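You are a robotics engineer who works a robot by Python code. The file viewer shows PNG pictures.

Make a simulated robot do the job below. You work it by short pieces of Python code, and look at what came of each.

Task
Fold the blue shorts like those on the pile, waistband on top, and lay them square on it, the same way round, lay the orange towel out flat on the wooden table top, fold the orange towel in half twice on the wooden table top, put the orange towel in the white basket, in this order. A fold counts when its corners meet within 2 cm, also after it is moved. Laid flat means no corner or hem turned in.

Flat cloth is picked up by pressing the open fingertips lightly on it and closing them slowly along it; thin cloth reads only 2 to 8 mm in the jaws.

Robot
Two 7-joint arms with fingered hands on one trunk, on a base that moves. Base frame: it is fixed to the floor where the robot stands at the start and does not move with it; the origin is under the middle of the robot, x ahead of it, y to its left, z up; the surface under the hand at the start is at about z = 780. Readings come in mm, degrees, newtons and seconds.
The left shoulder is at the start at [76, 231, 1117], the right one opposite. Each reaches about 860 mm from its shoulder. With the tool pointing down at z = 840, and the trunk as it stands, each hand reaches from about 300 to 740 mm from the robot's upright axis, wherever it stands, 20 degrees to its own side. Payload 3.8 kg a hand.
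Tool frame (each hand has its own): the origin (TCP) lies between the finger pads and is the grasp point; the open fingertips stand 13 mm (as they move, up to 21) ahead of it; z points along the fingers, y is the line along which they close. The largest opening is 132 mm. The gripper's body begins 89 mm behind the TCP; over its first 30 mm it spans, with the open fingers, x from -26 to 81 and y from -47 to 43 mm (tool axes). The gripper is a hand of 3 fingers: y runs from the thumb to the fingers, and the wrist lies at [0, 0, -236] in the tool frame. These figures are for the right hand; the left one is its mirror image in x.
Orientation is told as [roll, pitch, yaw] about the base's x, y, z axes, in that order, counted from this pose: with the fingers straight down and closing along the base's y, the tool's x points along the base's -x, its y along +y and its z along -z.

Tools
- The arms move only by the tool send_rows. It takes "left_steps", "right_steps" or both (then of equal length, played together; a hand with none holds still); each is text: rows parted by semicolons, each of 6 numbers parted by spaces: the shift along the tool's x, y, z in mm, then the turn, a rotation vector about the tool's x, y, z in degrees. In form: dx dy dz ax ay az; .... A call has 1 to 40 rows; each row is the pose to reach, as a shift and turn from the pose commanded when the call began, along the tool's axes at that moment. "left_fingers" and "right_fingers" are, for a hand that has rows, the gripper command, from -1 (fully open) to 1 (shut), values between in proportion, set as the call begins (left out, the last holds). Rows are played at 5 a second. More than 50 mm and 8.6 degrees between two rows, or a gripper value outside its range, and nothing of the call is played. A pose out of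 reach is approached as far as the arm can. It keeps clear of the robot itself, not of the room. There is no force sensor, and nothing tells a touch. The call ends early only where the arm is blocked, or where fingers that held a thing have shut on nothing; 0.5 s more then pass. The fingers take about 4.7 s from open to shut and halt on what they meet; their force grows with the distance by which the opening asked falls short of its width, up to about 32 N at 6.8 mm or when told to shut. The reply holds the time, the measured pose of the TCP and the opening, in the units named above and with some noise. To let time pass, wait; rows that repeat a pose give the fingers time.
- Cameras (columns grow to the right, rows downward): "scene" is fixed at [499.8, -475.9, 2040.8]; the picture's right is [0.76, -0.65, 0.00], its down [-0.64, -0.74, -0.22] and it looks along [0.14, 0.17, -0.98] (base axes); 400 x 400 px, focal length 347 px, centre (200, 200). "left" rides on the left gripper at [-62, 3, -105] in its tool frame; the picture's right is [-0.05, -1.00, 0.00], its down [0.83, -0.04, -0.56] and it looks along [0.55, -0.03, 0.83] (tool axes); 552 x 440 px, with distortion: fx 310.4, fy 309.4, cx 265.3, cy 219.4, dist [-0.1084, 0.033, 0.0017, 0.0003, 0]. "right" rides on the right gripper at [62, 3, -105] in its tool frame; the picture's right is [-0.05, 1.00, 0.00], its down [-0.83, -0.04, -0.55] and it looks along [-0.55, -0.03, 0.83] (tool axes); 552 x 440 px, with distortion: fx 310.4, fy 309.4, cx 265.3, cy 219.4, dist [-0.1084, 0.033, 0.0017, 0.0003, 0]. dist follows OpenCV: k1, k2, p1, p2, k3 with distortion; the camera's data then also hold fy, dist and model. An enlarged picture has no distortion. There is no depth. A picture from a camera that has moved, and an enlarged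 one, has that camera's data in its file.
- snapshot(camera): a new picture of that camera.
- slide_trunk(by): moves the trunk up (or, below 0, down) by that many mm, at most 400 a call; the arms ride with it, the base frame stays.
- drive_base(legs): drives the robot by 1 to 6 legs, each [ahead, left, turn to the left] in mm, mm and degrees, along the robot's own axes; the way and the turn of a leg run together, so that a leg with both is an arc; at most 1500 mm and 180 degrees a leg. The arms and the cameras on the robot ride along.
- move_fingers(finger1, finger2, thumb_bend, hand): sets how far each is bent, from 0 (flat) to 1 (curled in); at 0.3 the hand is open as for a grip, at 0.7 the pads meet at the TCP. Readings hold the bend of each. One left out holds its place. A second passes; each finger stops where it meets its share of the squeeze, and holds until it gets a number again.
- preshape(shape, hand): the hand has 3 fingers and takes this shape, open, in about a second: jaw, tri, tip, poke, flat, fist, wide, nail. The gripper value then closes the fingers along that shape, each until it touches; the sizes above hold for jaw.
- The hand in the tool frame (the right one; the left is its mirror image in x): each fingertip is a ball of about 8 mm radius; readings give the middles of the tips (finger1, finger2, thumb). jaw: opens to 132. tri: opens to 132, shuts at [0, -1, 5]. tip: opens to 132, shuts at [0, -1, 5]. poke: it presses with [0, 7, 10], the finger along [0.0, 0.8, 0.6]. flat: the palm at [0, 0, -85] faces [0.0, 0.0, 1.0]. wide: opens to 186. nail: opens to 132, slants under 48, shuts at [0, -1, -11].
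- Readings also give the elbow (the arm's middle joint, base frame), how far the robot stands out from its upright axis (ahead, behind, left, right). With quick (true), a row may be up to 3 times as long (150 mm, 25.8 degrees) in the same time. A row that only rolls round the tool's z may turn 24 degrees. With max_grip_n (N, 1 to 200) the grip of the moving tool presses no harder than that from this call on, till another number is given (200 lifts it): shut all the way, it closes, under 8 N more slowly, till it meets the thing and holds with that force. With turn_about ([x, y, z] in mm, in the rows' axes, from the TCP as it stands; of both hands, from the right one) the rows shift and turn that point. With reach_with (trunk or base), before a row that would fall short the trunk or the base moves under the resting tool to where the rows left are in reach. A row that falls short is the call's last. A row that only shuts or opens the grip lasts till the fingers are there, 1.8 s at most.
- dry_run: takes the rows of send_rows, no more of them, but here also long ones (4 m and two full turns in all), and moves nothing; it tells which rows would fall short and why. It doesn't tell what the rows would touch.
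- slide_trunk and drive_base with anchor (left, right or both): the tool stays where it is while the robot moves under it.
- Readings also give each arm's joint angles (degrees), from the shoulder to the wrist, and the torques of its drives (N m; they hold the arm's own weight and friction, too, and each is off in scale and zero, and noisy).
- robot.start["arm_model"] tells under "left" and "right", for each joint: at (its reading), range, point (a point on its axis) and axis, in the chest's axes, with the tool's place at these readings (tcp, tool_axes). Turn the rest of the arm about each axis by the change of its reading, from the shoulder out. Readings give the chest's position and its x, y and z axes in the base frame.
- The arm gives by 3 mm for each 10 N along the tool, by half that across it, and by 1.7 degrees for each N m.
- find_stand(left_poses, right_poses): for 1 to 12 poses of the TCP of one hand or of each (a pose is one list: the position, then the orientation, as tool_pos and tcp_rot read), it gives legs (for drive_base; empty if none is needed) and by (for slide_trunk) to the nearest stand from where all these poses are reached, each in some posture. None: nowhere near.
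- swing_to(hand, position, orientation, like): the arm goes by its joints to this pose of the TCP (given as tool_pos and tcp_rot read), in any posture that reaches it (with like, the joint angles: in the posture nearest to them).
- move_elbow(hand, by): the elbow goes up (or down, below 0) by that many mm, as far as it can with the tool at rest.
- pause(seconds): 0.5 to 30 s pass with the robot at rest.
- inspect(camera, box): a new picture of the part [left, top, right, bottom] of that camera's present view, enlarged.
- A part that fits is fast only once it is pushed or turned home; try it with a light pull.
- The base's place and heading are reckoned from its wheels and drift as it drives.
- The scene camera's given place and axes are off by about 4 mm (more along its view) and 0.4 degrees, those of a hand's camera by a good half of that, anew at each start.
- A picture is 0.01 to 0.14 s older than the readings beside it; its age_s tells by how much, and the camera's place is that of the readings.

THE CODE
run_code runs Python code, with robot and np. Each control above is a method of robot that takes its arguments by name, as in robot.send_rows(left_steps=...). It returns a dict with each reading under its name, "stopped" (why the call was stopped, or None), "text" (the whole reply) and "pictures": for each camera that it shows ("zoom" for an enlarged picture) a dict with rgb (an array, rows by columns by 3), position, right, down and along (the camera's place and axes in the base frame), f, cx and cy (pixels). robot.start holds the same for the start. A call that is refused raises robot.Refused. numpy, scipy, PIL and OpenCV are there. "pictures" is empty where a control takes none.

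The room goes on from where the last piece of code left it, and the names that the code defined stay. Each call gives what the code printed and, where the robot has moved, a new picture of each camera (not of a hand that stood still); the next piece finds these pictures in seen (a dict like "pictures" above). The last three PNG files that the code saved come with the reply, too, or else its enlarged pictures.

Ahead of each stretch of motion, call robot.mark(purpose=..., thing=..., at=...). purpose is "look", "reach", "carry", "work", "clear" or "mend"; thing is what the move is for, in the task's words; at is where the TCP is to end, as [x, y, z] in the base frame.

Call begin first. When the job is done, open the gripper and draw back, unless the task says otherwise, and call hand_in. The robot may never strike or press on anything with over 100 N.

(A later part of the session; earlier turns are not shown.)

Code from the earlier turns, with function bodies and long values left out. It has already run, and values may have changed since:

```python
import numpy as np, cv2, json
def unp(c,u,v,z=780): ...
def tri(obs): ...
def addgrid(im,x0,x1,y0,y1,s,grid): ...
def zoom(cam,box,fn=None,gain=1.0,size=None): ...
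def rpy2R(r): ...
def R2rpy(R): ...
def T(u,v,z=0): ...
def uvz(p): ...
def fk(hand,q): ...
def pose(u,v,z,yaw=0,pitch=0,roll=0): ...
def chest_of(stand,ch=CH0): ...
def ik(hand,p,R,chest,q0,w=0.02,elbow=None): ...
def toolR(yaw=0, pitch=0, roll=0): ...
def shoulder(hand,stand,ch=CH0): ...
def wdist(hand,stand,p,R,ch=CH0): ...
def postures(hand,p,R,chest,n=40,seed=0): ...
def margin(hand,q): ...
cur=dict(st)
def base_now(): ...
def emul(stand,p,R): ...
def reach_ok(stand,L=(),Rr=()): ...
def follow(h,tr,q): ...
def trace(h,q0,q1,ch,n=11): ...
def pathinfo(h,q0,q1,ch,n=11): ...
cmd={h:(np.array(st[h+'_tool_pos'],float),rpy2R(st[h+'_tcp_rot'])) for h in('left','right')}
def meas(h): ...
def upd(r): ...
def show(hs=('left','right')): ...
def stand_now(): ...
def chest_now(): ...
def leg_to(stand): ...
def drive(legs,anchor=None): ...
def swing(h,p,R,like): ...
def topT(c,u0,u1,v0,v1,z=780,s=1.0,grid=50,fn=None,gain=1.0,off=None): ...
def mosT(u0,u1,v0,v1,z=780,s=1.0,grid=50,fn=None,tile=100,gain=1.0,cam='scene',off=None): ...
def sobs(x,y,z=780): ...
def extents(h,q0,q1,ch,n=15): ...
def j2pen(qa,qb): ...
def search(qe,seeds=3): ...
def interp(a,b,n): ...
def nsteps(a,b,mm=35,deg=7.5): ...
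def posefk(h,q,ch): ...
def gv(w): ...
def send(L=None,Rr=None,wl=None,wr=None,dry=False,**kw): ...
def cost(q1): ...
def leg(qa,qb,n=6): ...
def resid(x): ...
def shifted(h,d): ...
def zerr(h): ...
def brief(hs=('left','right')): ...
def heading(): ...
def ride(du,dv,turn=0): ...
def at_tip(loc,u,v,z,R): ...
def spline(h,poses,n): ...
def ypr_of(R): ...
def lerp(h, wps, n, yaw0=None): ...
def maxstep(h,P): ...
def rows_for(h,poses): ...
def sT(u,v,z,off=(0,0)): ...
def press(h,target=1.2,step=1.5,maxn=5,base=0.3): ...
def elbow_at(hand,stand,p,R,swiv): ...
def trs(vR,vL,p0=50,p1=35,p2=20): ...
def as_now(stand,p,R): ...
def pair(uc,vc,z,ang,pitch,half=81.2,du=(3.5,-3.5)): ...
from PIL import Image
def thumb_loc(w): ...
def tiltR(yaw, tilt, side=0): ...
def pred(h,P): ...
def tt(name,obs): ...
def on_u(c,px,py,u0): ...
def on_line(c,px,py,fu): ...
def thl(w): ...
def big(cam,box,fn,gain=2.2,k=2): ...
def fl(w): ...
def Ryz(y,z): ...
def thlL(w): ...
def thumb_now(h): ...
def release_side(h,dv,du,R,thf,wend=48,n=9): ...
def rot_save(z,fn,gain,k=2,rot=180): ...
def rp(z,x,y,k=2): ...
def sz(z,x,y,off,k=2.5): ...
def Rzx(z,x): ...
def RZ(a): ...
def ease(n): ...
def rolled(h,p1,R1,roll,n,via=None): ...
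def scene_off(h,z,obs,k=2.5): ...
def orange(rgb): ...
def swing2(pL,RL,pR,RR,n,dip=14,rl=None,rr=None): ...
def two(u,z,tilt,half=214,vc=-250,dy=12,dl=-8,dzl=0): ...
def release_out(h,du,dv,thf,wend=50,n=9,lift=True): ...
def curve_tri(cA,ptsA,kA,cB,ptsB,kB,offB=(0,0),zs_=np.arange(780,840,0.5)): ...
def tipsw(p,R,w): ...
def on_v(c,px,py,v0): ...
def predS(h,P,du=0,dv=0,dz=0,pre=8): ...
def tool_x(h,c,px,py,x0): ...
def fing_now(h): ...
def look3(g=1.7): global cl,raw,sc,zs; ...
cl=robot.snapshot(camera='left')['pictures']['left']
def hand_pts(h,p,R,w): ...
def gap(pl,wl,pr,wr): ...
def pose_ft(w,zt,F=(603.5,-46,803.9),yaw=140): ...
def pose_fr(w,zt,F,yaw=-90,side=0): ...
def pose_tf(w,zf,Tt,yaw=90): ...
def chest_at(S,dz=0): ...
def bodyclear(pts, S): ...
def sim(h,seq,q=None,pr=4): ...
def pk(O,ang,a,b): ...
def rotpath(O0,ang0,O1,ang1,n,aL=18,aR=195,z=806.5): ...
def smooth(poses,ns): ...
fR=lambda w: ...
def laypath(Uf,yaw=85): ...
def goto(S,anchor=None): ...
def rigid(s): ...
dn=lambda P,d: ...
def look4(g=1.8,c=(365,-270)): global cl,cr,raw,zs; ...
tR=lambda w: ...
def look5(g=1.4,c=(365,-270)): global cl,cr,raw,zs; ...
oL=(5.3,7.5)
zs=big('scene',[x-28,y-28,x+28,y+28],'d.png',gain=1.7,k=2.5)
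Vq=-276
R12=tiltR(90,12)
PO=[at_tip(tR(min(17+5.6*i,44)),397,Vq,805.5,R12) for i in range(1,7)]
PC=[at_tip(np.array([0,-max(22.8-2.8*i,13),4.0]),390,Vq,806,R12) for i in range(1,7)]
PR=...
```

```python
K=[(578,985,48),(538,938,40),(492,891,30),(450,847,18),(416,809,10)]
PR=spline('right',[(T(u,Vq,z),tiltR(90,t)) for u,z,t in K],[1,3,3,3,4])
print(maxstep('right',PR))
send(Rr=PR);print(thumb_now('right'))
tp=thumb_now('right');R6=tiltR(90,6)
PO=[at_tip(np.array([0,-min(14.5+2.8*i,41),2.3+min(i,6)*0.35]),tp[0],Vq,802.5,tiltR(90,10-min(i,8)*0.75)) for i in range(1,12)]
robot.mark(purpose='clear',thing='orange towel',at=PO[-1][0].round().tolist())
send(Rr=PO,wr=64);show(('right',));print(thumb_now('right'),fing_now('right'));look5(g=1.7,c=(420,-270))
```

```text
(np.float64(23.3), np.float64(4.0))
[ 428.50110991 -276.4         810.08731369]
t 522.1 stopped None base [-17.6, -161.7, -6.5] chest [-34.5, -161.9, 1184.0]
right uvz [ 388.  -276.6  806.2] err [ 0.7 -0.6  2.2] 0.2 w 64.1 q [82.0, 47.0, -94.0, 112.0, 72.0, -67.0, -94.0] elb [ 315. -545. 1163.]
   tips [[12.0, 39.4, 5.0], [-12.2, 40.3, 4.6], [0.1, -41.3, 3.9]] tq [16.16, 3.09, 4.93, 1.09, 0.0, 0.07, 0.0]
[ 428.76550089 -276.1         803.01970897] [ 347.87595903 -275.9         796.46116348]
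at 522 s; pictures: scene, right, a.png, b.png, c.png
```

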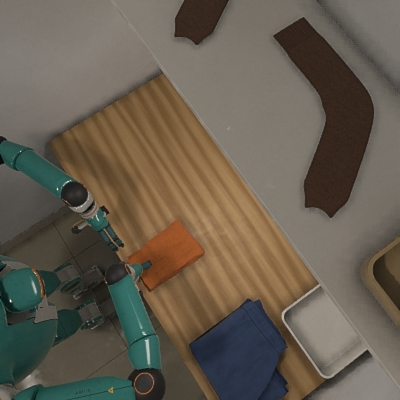

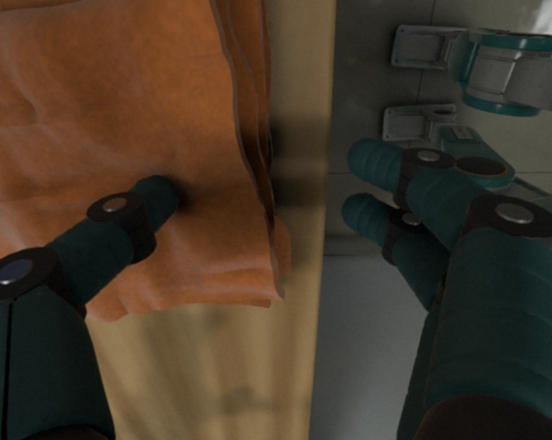

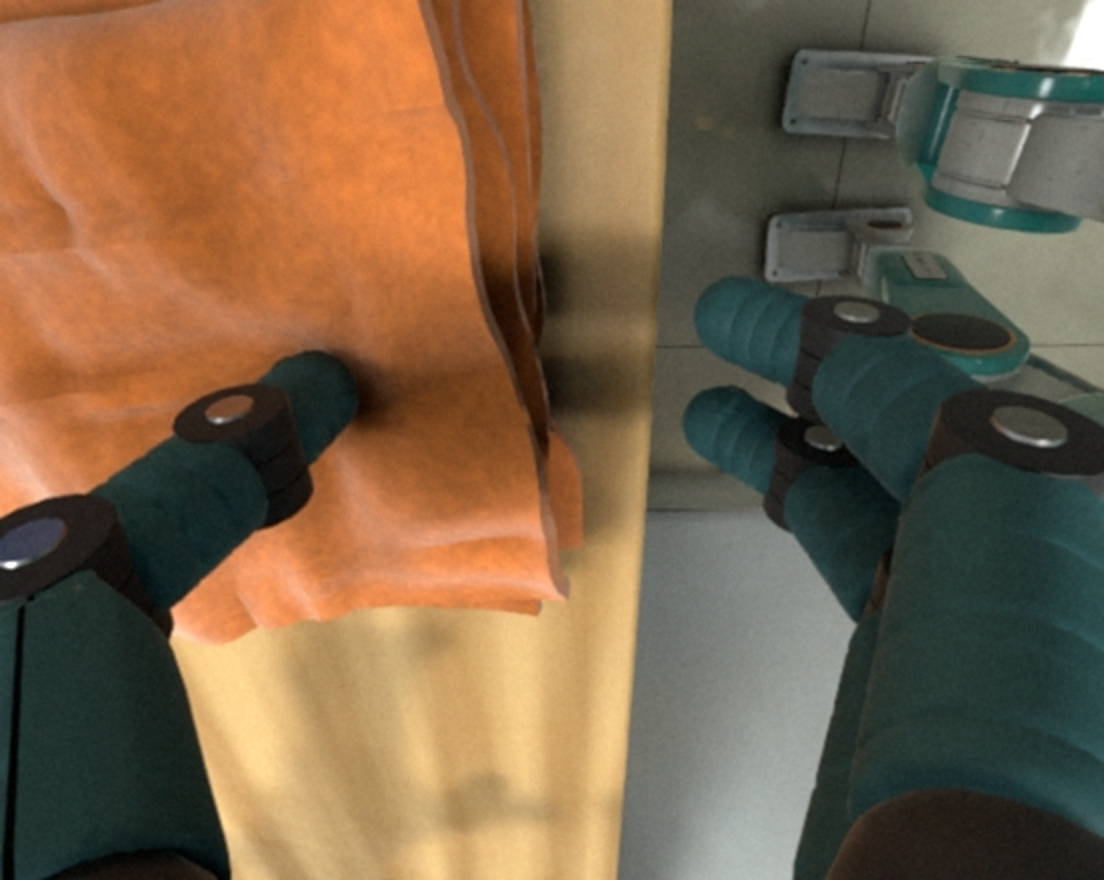

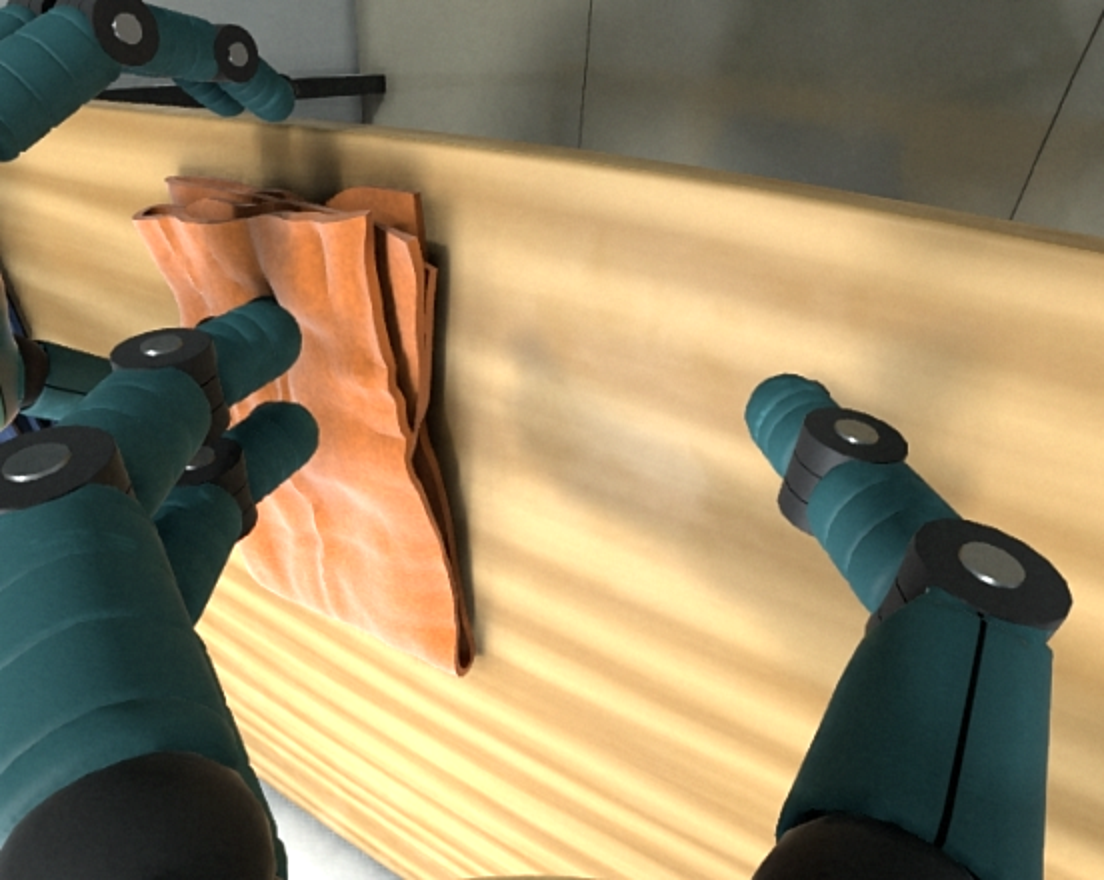

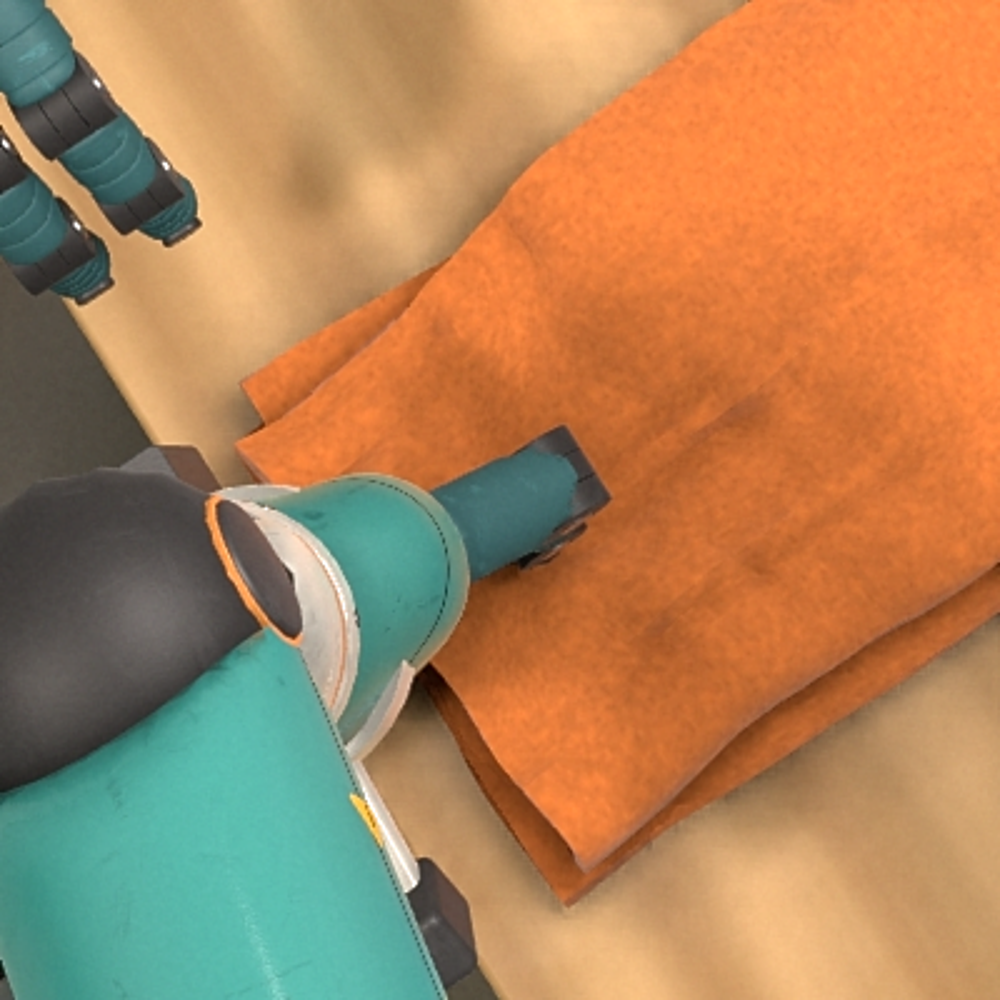

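```python
pa,Ra=cmd['right']
PR=spline('right',[(pa+T(-2,0,16),tiltR(90,10)),(T(372,Vq,822),tiltR(90,38))],[2,4])
print([tipsw(*p,64)[1].round().tolist() for p in PR])
robot.mark(purpose='clear',thing='orange towel',at=PR[-1][0].round().tolist())
send(Rr=PR);show(('right',));look5(g=1.7,c=(420,-270));zl=big('left',[150,70,250,160],'b.png',gain=2.4,k=2)
```

```text
[[348.0, -276.0, 805.0], [347.0, -276.0, 808.0], [347.0, -276.0, 805.0], [346.0, -276.0, 801.0], [345.0, -276.0, 797.0], [344.0, -276.0, 794.0]]
t 523.7 stopped None base [-17.6, -161.7, -6.5] chest [-34.5, -161.9, 1184.0]
right uvz [ 372.2 -276.9  824.2] err [ 0.2 -0.9  2.2] 0.3 w 64.2 q [76.0, 44.0, -103.0, 133.0, 20.0, -88.0, -61.0] elb [ 309. -542. 1122.]
   tips [[12.0, 39.4, 5.0], [-12.2, 40.3, 4.6], [0.1, -41.3, 3.9]] tq [13.5, 2.86, 3.88, 1.97, -0.35, -0.17, 0.01]
at 524 s; pictures: scene, right, a.png, c.png, b.png
```

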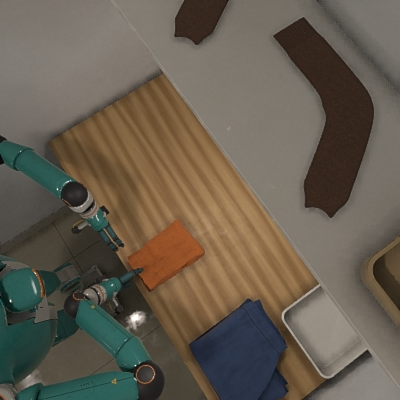

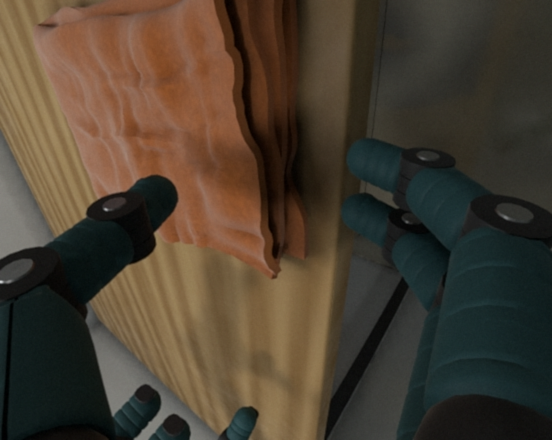

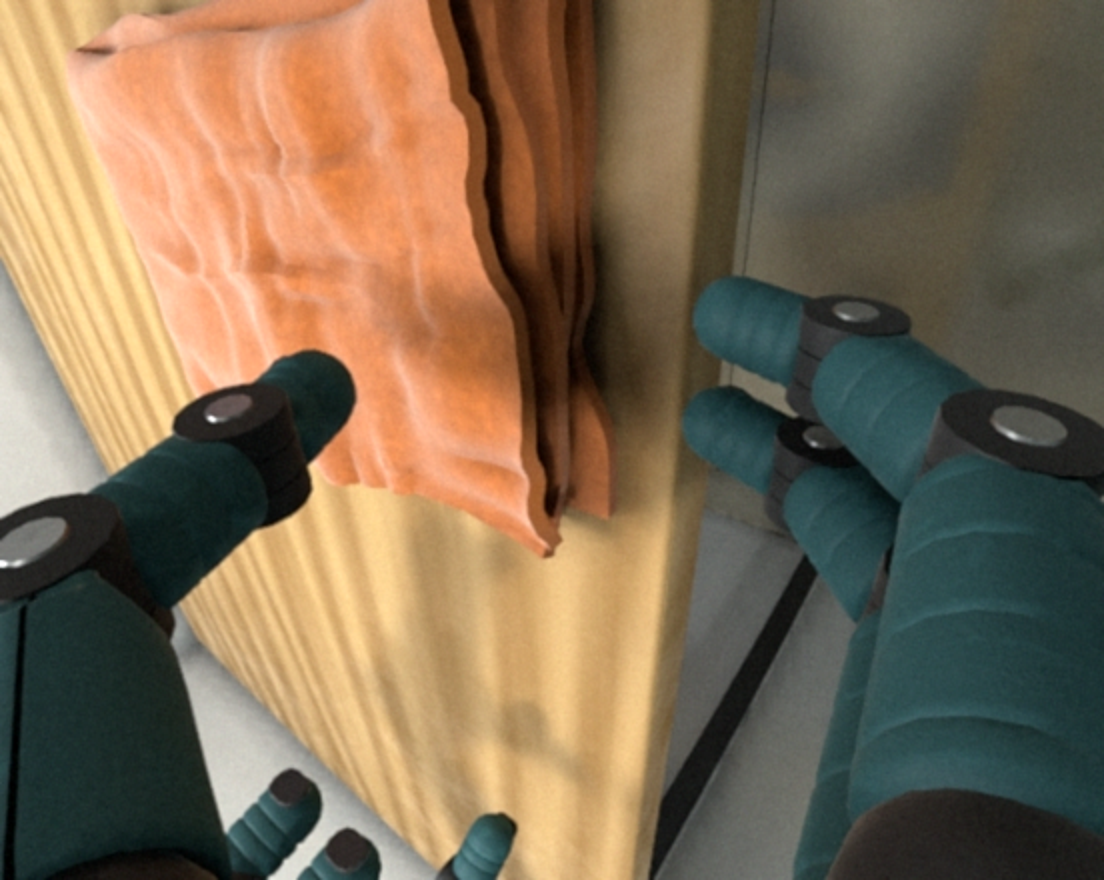

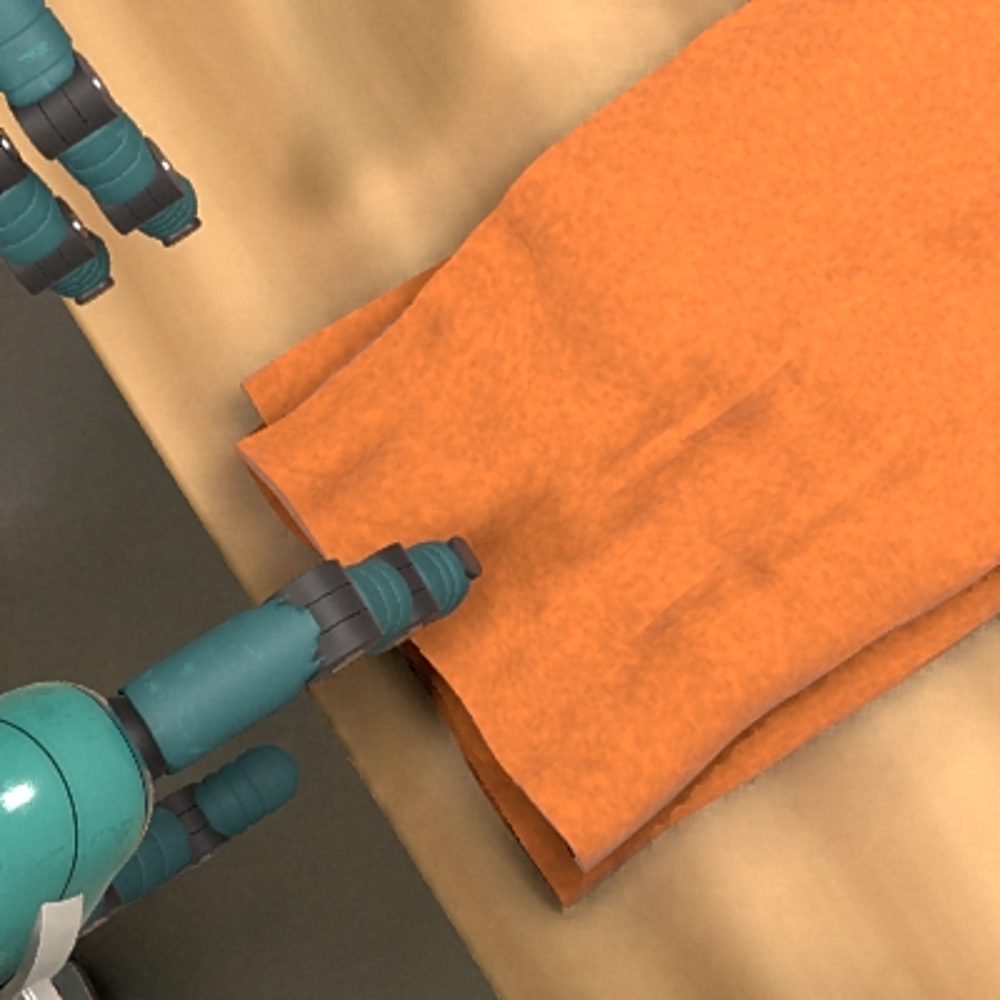

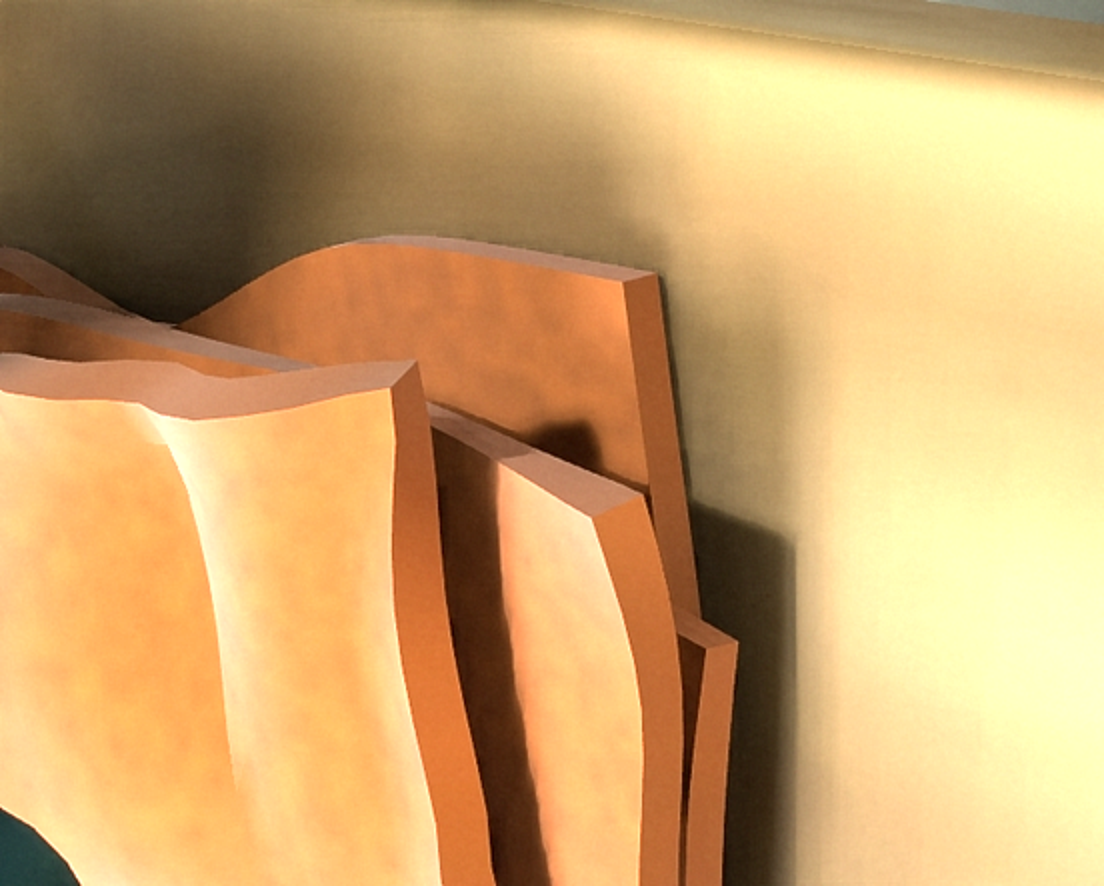

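```python
tt('L4',[(zl,391/2,389/2),sz(zs,236,444,oL)]);tt('L3',[(zl,593/2,518/2),sz(zs,241,383,oL)])
print('L1',uvz(unp(zl,658/2,272/2,780)).round(1),uvz(unp(zl,623/2,282/2,785)).round(1),'L2',[uvz(unp(zl,705/2,648/2,z)).round(1).tolist() for z in (789,792,795)])
print('L1 hem',[uvz(unp(zl,x/2,y/2,783)).round().tolist() for x,y in [(500,250),(400,238),(300,258),(175,325)]])
print('near up',uvz(unp(zs,582/2.5,868/2.5,800)).round(1),'near lo',uvz(unp(zs,565/2.5,908/2.5,785)).round(1))
raw=mosT(340,660,-400,-160,z=795,s=3.2,fn='a.png',gain=1.2)
zr=big('right',[225,0,345,300],'d.png',gain=3.0,k=2)
Image.fromarray(np.clip(cl['rgb']*1.8,0,255).astype(np.uint8)).resize((1104,880),Image.BICUBIC).save('b.png')
```

```text
L4 [ 379.  -214.   804.6] [0.4 0.4]
L3 [ 386.7 -201.7  799.7] [0.1 0.1]
L1 [ 375.5 -210.1  780. ] [ 375.2 -209.4  785. ] L2 [[398.4, -200.7, 789.0], [397.1, -198.5, 792.0], [395.8, -196.3, 795.0]]
L1 hem [[375.0, -222.0, 783.0], [376.0, -231.0, 783.0], [378.0, -241.0, 783.0], [385.0, -255.0, 783.0]]
near up [ 388.3 -350.6  800. ] near lo [ 378.1 -355.3  785. ]
at 524 s; pictures: a.png, d.png, b.png
```

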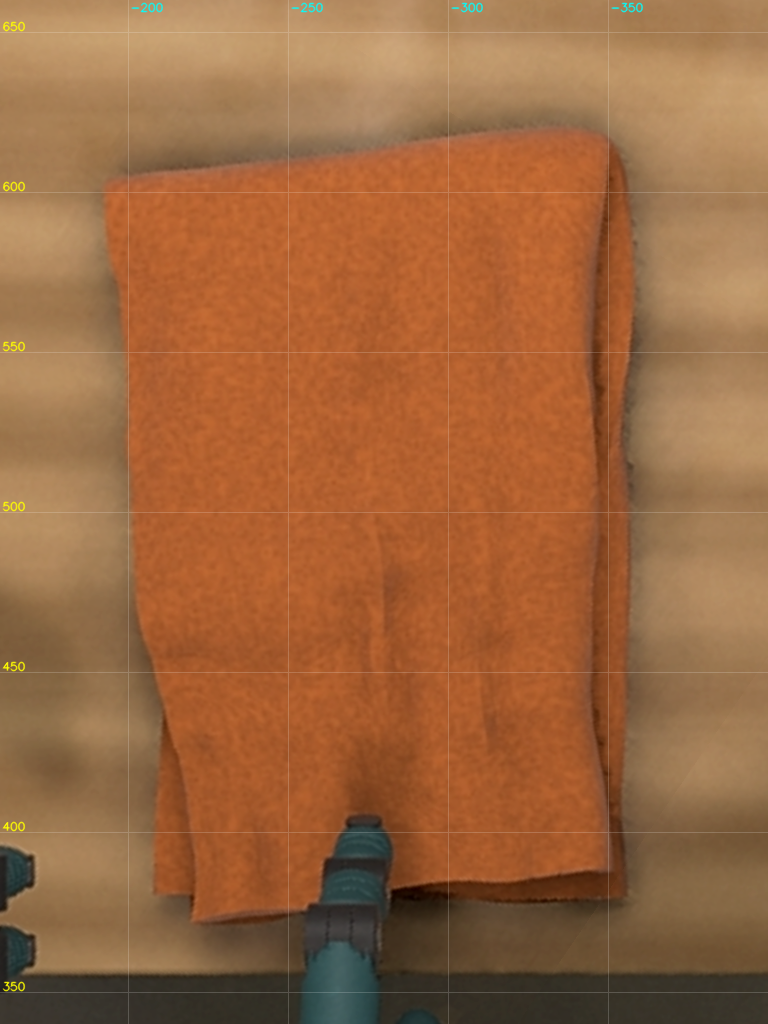

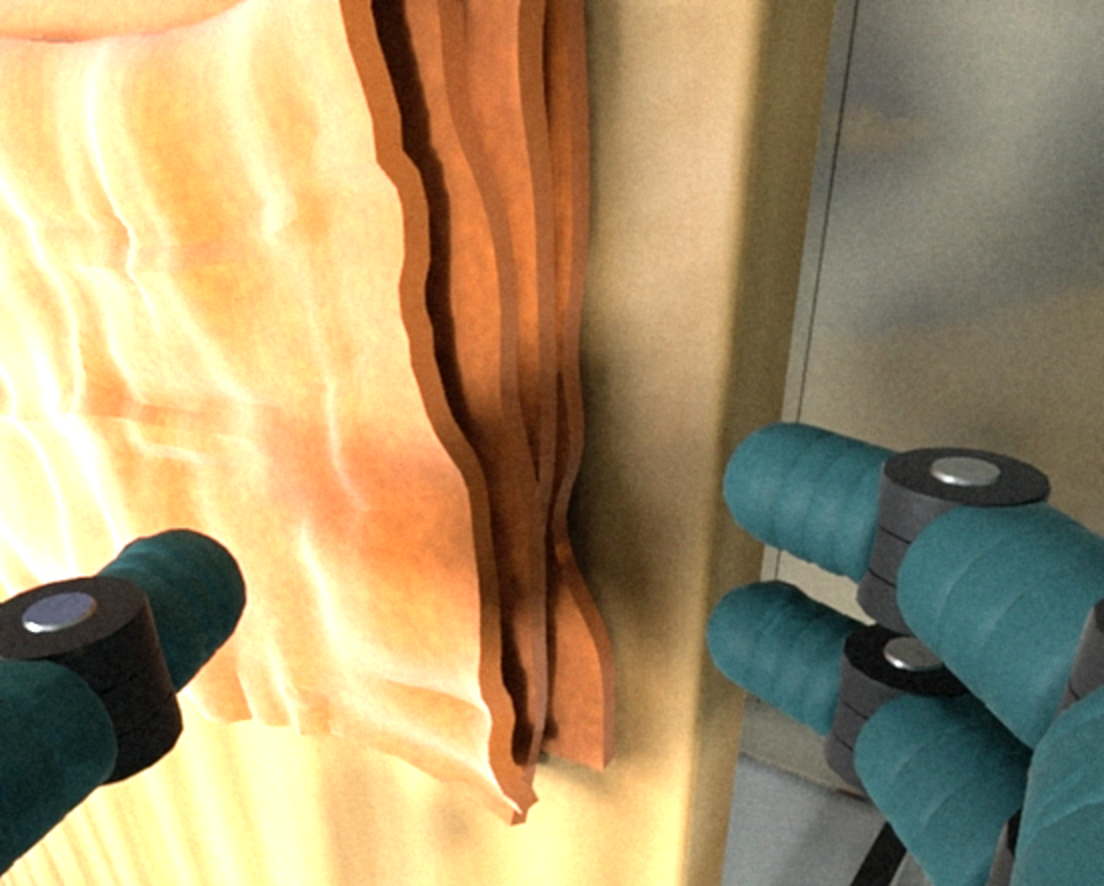

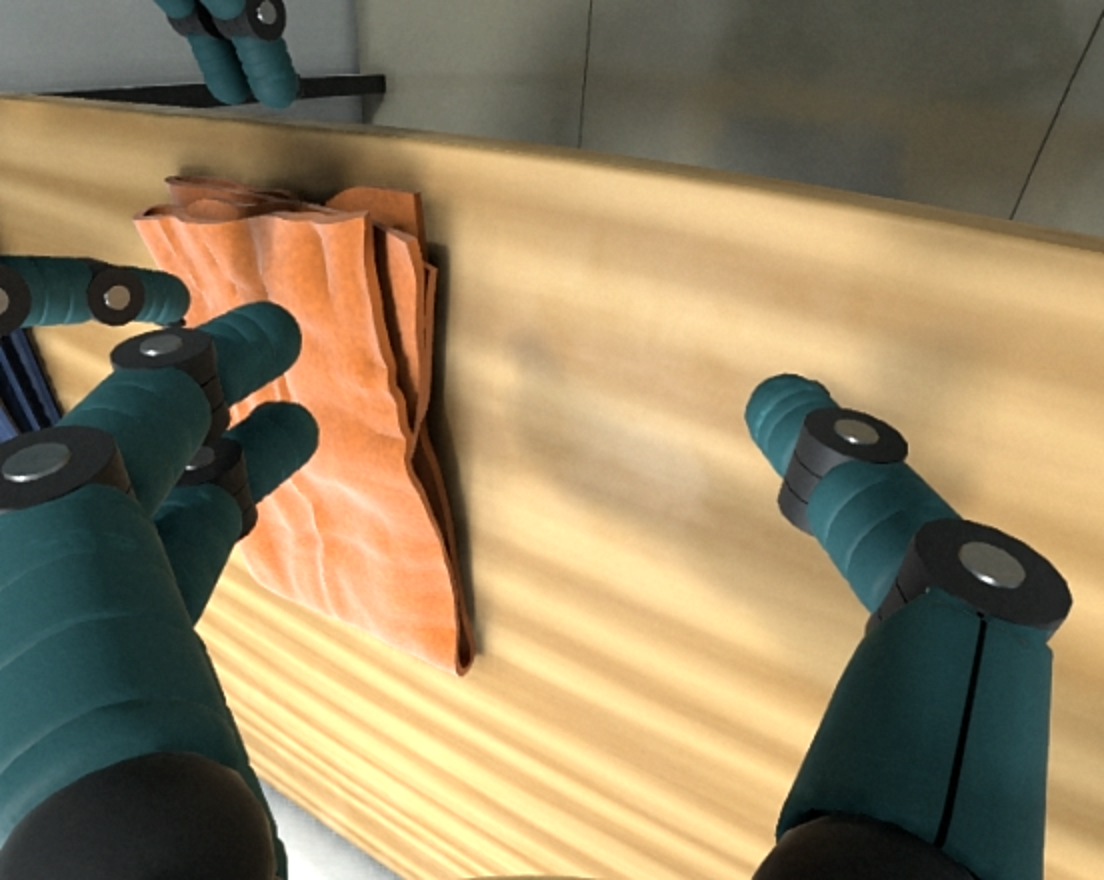

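```python
thR=np.array(cur['right_fingertips'][2]);thL=np.array(cur['left_fingertips'][2])
Rg=tiltR(85,38);Rl=tiltR(205,-35)
PL=spline('left',[(T(470,-140,880),tiltR(190,-30)),at_tip(thL,590,-192,835,Rl),at_tip(thL,595,-195,800,Rl)],[3,6,3])
PR=spline('right',[cmd['right'],at_tip(thR,402,-212,828,Rg),at_tip(thR,403,-207,806,Rg)],[3,5,4])
print(maxstep('left',PL),maxstep('right',PR),[gap(a,91,b,64) for a,b in zip(PL,PR)])
print([tipsw(*p,64)[1].round().tolist() for p in PR[5:]])
send(L=PL,Rr=PR,dry=True);sim('right',[(stand_now(),0,p) for p in PR],pr=2);sim('left',[(stand_now(),0,p) for p in PL],pr=2);
```

```text
(np.float64(35.4), np.float64(3.4)) (np.float64(19.8), np.float64(1.0)) [np.float64(72.5), np.float64(79.6), np.float64(85.9), np.float64(92.7), np.float64(106.8), np.float64(114.0), np.float64(115.8), np.float64(125.1), np.float64(130.4), np.float64(130.6), np.float64(127.0), np.float64(121.7)]
[[341.0, -233.0, 786.0], [339.0, -215.0, 782.0], [339.0, -206.0, 778.0], [339.0, -204.0, 773.0], [340.0, -203.0, 768.0], [340.0, -202.0, 762.0], [340.0, -201.0, 756.0]]
every row is in reach
left fingertips at the last pose, as now bent (base frame): [[586.0, -351.0, 863.0], [609.0, -343.0, 863.0], [569.0, -262.0, 802.0]]
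right fingertips at the last pose, as now bent (base frame): [[313.0, -251.0, 757.0], [318.0, -227.0, 757.0], [377.0, -252.0, 808.0]]
right [   1. -163.    0.] [ 372. -276.  822.] [  76.   44. -103.  133.   21.  -88.  -61.] 0.0 elb [ 309. -540. 1121.] body 128
right [   1. -163.    0.] [ 368. -217.  810.] [ 75.  31. -99. 125.  25. -95. -57.] 0.0 elb [ 323. -473. 1088.] body 109
right [   1. -163.    0.] [ 368. -204.  784.] [  73.   27. -100.  119.   23.  -94.  -57.] 0.0 elb [ 319. -457. 1069.] body 109
left [   1. -163.    0.] [ 419. -128.  868.] [ 56.  45. -54. 107.  77. -70. -23.] 0.0 elb [ 264.  244. 1055.] body 298
left [   1. -163.    0.] [ 581. -209.  875.] [ 69.  24. -53.  67.  75. -63. -24.] 0.0 elb [ 320.  120. 1068.] body 286
left [   1. -163.    0.] [ 613. -234.  835.] [ 70.  16. -53.  50.  74. -55. -28.] 0.0 elb [ 320.   70. 1060.] body 260
at 524 s; pictures: scene
```

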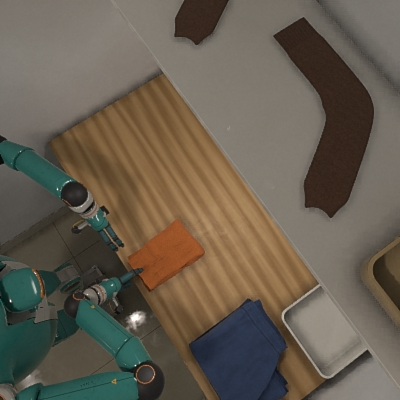

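```python
import inspect as _i
print(show.__doc__ if show.__doc__ else '')
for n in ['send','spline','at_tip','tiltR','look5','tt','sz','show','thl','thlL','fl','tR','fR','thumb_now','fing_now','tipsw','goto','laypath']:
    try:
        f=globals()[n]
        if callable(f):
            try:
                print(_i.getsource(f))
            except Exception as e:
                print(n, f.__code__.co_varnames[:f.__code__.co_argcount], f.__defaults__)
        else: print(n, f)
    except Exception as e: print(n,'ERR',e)
print(len(PL),len(PR),thL,thR)
show()
```

```text
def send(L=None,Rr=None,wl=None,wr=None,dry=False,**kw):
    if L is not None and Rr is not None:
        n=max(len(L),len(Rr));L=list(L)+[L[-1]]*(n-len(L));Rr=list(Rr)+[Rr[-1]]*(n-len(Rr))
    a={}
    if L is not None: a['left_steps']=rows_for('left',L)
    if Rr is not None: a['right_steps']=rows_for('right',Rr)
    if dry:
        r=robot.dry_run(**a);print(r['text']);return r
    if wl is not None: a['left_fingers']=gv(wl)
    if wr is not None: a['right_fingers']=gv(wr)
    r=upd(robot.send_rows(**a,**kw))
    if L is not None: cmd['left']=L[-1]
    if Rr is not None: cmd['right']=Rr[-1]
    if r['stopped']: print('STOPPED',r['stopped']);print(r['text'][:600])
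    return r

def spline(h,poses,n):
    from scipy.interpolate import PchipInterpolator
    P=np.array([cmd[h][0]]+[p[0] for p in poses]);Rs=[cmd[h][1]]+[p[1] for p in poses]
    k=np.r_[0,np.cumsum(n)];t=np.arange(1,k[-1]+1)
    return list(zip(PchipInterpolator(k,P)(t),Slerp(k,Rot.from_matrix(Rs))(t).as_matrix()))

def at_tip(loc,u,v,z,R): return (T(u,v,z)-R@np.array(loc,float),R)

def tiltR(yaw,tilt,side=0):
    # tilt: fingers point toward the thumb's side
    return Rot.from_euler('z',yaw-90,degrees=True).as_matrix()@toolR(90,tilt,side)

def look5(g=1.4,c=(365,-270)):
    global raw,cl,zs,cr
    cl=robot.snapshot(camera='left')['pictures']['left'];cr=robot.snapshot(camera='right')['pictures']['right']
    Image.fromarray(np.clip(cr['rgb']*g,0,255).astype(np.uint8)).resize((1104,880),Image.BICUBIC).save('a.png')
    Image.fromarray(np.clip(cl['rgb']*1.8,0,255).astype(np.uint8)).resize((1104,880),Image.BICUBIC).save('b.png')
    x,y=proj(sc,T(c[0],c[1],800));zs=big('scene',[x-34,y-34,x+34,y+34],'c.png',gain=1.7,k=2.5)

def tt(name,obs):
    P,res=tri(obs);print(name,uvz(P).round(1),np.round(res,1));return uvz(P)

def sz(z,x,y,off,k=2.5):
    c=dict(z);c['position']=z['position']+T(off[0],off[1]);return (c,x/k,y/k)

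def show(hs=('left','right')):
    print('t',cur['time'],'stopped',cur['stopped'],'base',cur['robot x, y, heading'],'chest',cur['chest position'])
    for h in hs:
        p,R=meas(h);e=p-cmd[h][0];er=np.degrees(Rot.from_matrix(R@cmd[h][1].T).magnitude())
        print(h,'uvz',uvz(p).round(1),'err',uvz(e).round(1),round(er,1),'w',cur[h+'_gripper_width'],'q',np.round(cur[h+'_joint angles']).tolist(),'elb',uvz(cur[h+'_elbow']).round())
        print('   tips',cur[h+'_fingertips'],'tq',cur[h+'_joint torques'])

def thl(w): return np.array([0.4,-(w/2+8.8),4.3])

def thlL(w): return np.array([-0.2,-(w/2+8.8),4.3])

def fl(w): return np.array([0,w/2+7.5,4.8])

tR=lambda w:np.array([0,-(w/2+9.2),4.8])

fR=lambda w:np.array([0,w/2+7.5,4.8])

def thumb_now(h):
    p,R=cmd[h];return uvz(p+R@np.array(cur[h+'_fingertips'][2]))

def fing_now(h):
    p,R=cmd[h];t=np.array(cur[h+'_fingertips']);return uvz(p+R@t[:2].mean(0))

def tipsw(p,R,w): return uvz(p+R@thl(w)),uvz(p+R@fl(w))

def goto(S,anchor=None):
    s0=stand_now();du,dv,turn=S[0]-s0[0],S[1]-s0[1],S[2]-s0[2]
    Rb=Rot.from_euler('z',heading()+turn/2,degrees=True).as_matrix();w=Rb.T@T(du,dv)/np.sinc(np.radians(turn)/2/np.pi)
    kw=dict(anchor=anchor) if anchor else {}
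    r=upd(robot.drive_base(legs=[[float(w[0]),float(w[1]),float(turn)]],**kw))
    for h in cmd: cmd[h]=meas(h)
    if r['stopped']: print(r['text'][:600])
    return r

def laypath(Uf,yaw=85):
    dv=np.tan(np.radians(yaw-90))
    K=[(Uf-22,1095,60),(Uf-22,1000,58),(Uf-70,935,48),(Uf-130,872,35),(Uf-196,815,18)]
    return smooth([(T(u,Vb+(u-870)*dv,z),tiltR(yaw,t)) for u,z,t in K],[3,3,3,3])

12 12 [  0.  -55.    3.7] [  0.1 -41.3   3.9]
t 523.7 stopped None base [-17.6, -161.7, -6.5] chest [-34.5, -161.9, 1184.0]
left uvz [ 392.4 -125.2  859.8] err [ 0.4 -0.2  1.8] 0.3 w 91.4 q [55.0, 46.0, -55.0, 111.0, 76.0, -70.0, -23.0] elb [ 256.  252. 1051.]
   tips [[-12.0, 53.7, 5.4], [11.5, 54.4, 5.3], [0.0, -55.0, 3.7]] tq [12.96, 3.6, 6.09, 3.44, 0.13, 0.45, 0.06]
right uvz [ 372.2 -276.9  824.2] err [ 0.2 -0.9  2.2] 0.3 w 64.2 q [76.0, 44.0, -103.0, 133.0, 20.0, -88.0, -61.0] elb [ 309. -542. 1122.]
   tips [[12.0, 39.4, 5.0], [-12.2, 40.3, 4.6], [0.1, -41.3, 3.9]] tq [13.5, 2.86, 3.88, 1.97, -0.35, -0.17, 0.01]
at 524 s; pictures: none, as the robot has not moved
```

```python
look5(1.4,(480,-270))
for P in (PL,PR):
    print([uvz(p).round().tolist() for p,R in P][::3], uvz(P[-1][0]).round())
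```

```text
[[419.0, -128.0, 868.0], [497.0, -152.0, 880.0], [581.0, -209.0, 875.0], [611.0, -232.0, 862.0]] [ 613. -234.  835.]
[[372.0, -276.0, 822.0], [371.0, -269.0, 821.0], [368.0, -217.0, 810.0], [368.0, -205.0, 796.0]] [ 368. -204.  784.]
at 524 s; pictures: a.png, b.png, c.png
```

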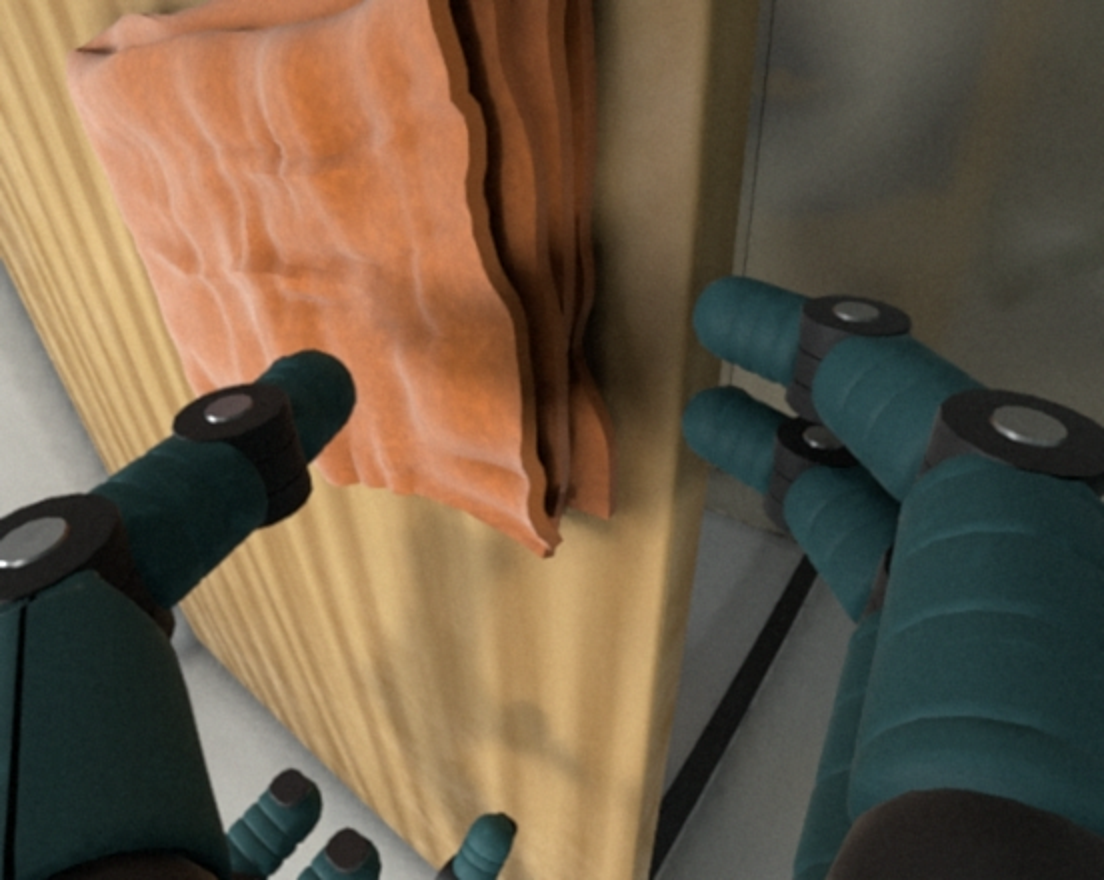

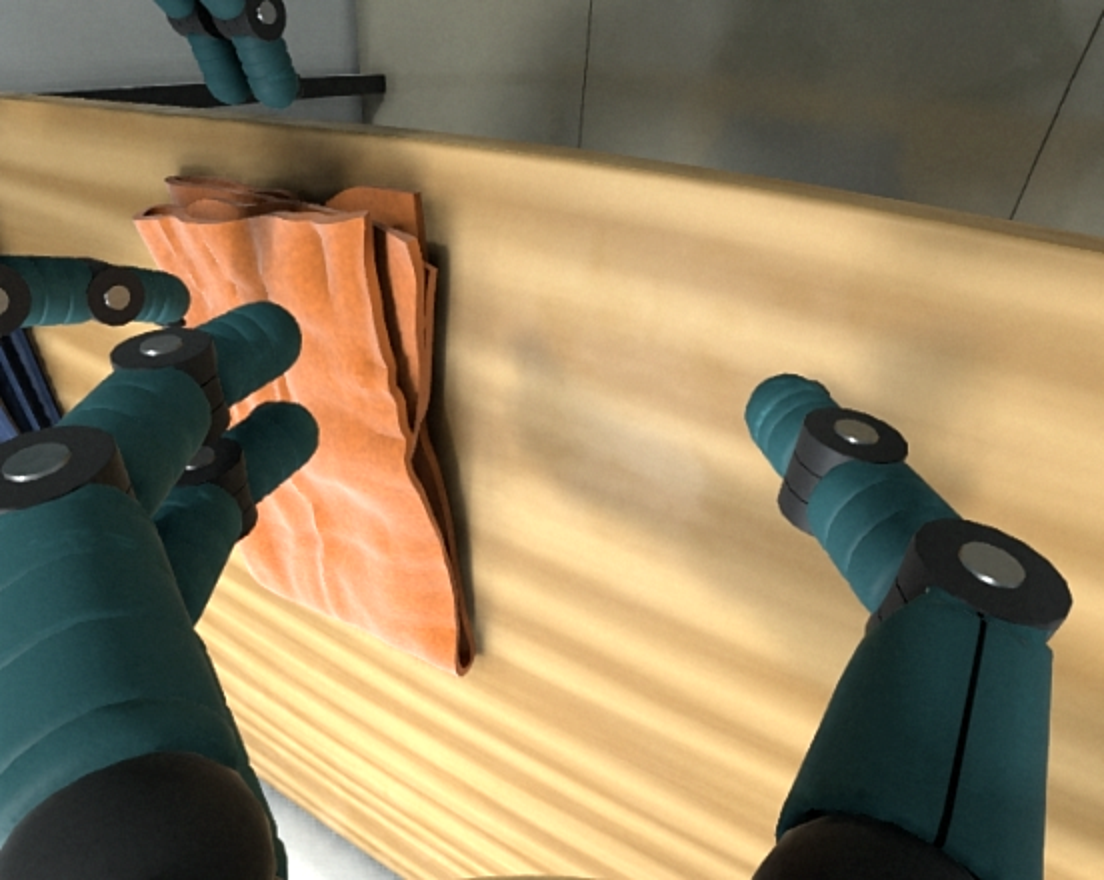

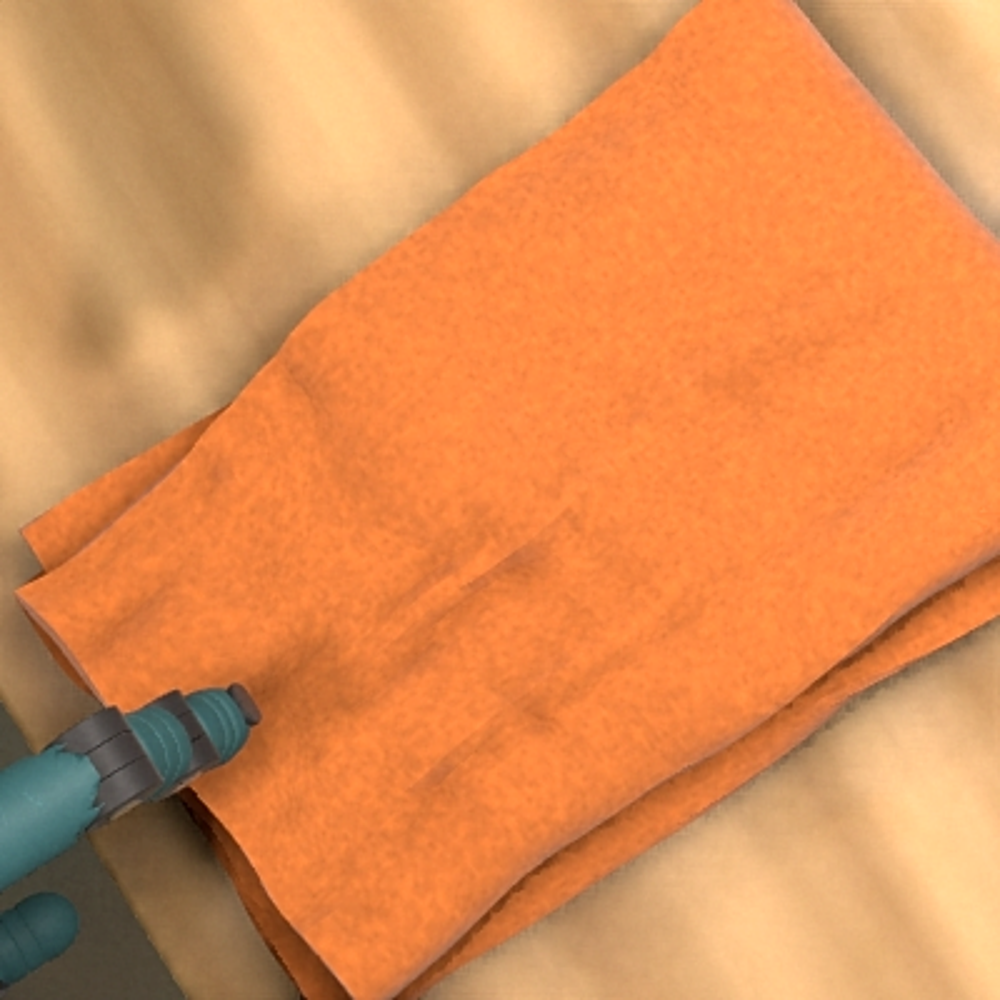

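```python
robot.mark(purpose='mend',thing='orange towel',at=[float(x) for x in PR[-1][0]])
r=send(L=PL,Rr=PR);show()
print(thumb_now('left'),thumb_now('right'),fing_now('right'))
look5(1.4,(480,-230))
```

```text
t 526.5 stopped None base [-17.6, -161.7, -6.5] chest [-34.3, -161.9, 1183.9]
left uvz [ 613.5 -234.4  837.4] err [ 0.3 -0.5  2.8] 0.1 w 91.4 q [70.0, 15.0, -52.0, 51.0, 73.0, -56.0, -28.0] elb [ 319.   69. 1058.]
   tips [[-12.0, 53.7, 5.4], [11.5, 54.4, 5.3], [0.0, -55.0, 3.7]] tq [17.15, 2.13, 4.22, 4.18, 0.11, 0.53, 0.07]
right uvz [ 369.4 -203.9  785.5] err [ 1.2 -0.   1.9] 0.4 w 64.2 q [74.0, 27.0, -101.0, 119.0, 24.0, -94.0, -56.0] elb [ 322. -455. 1072.]
   tips [[12.0, 39.4, 5.0], [-12.2, 40.3, 4.6], [0.1, -41.3, 3.9]] tq [13.78, 1.77, 4.63, 2.18, -0.25, -0.05, -0.03]
[ 595. -195.  800.] [ 403. -207.  806.] [ 339.86568324 -201.27569904  755.3298616 ]
at 526 s; pictures: scene, right, left, a.png, b.png, c.png
```

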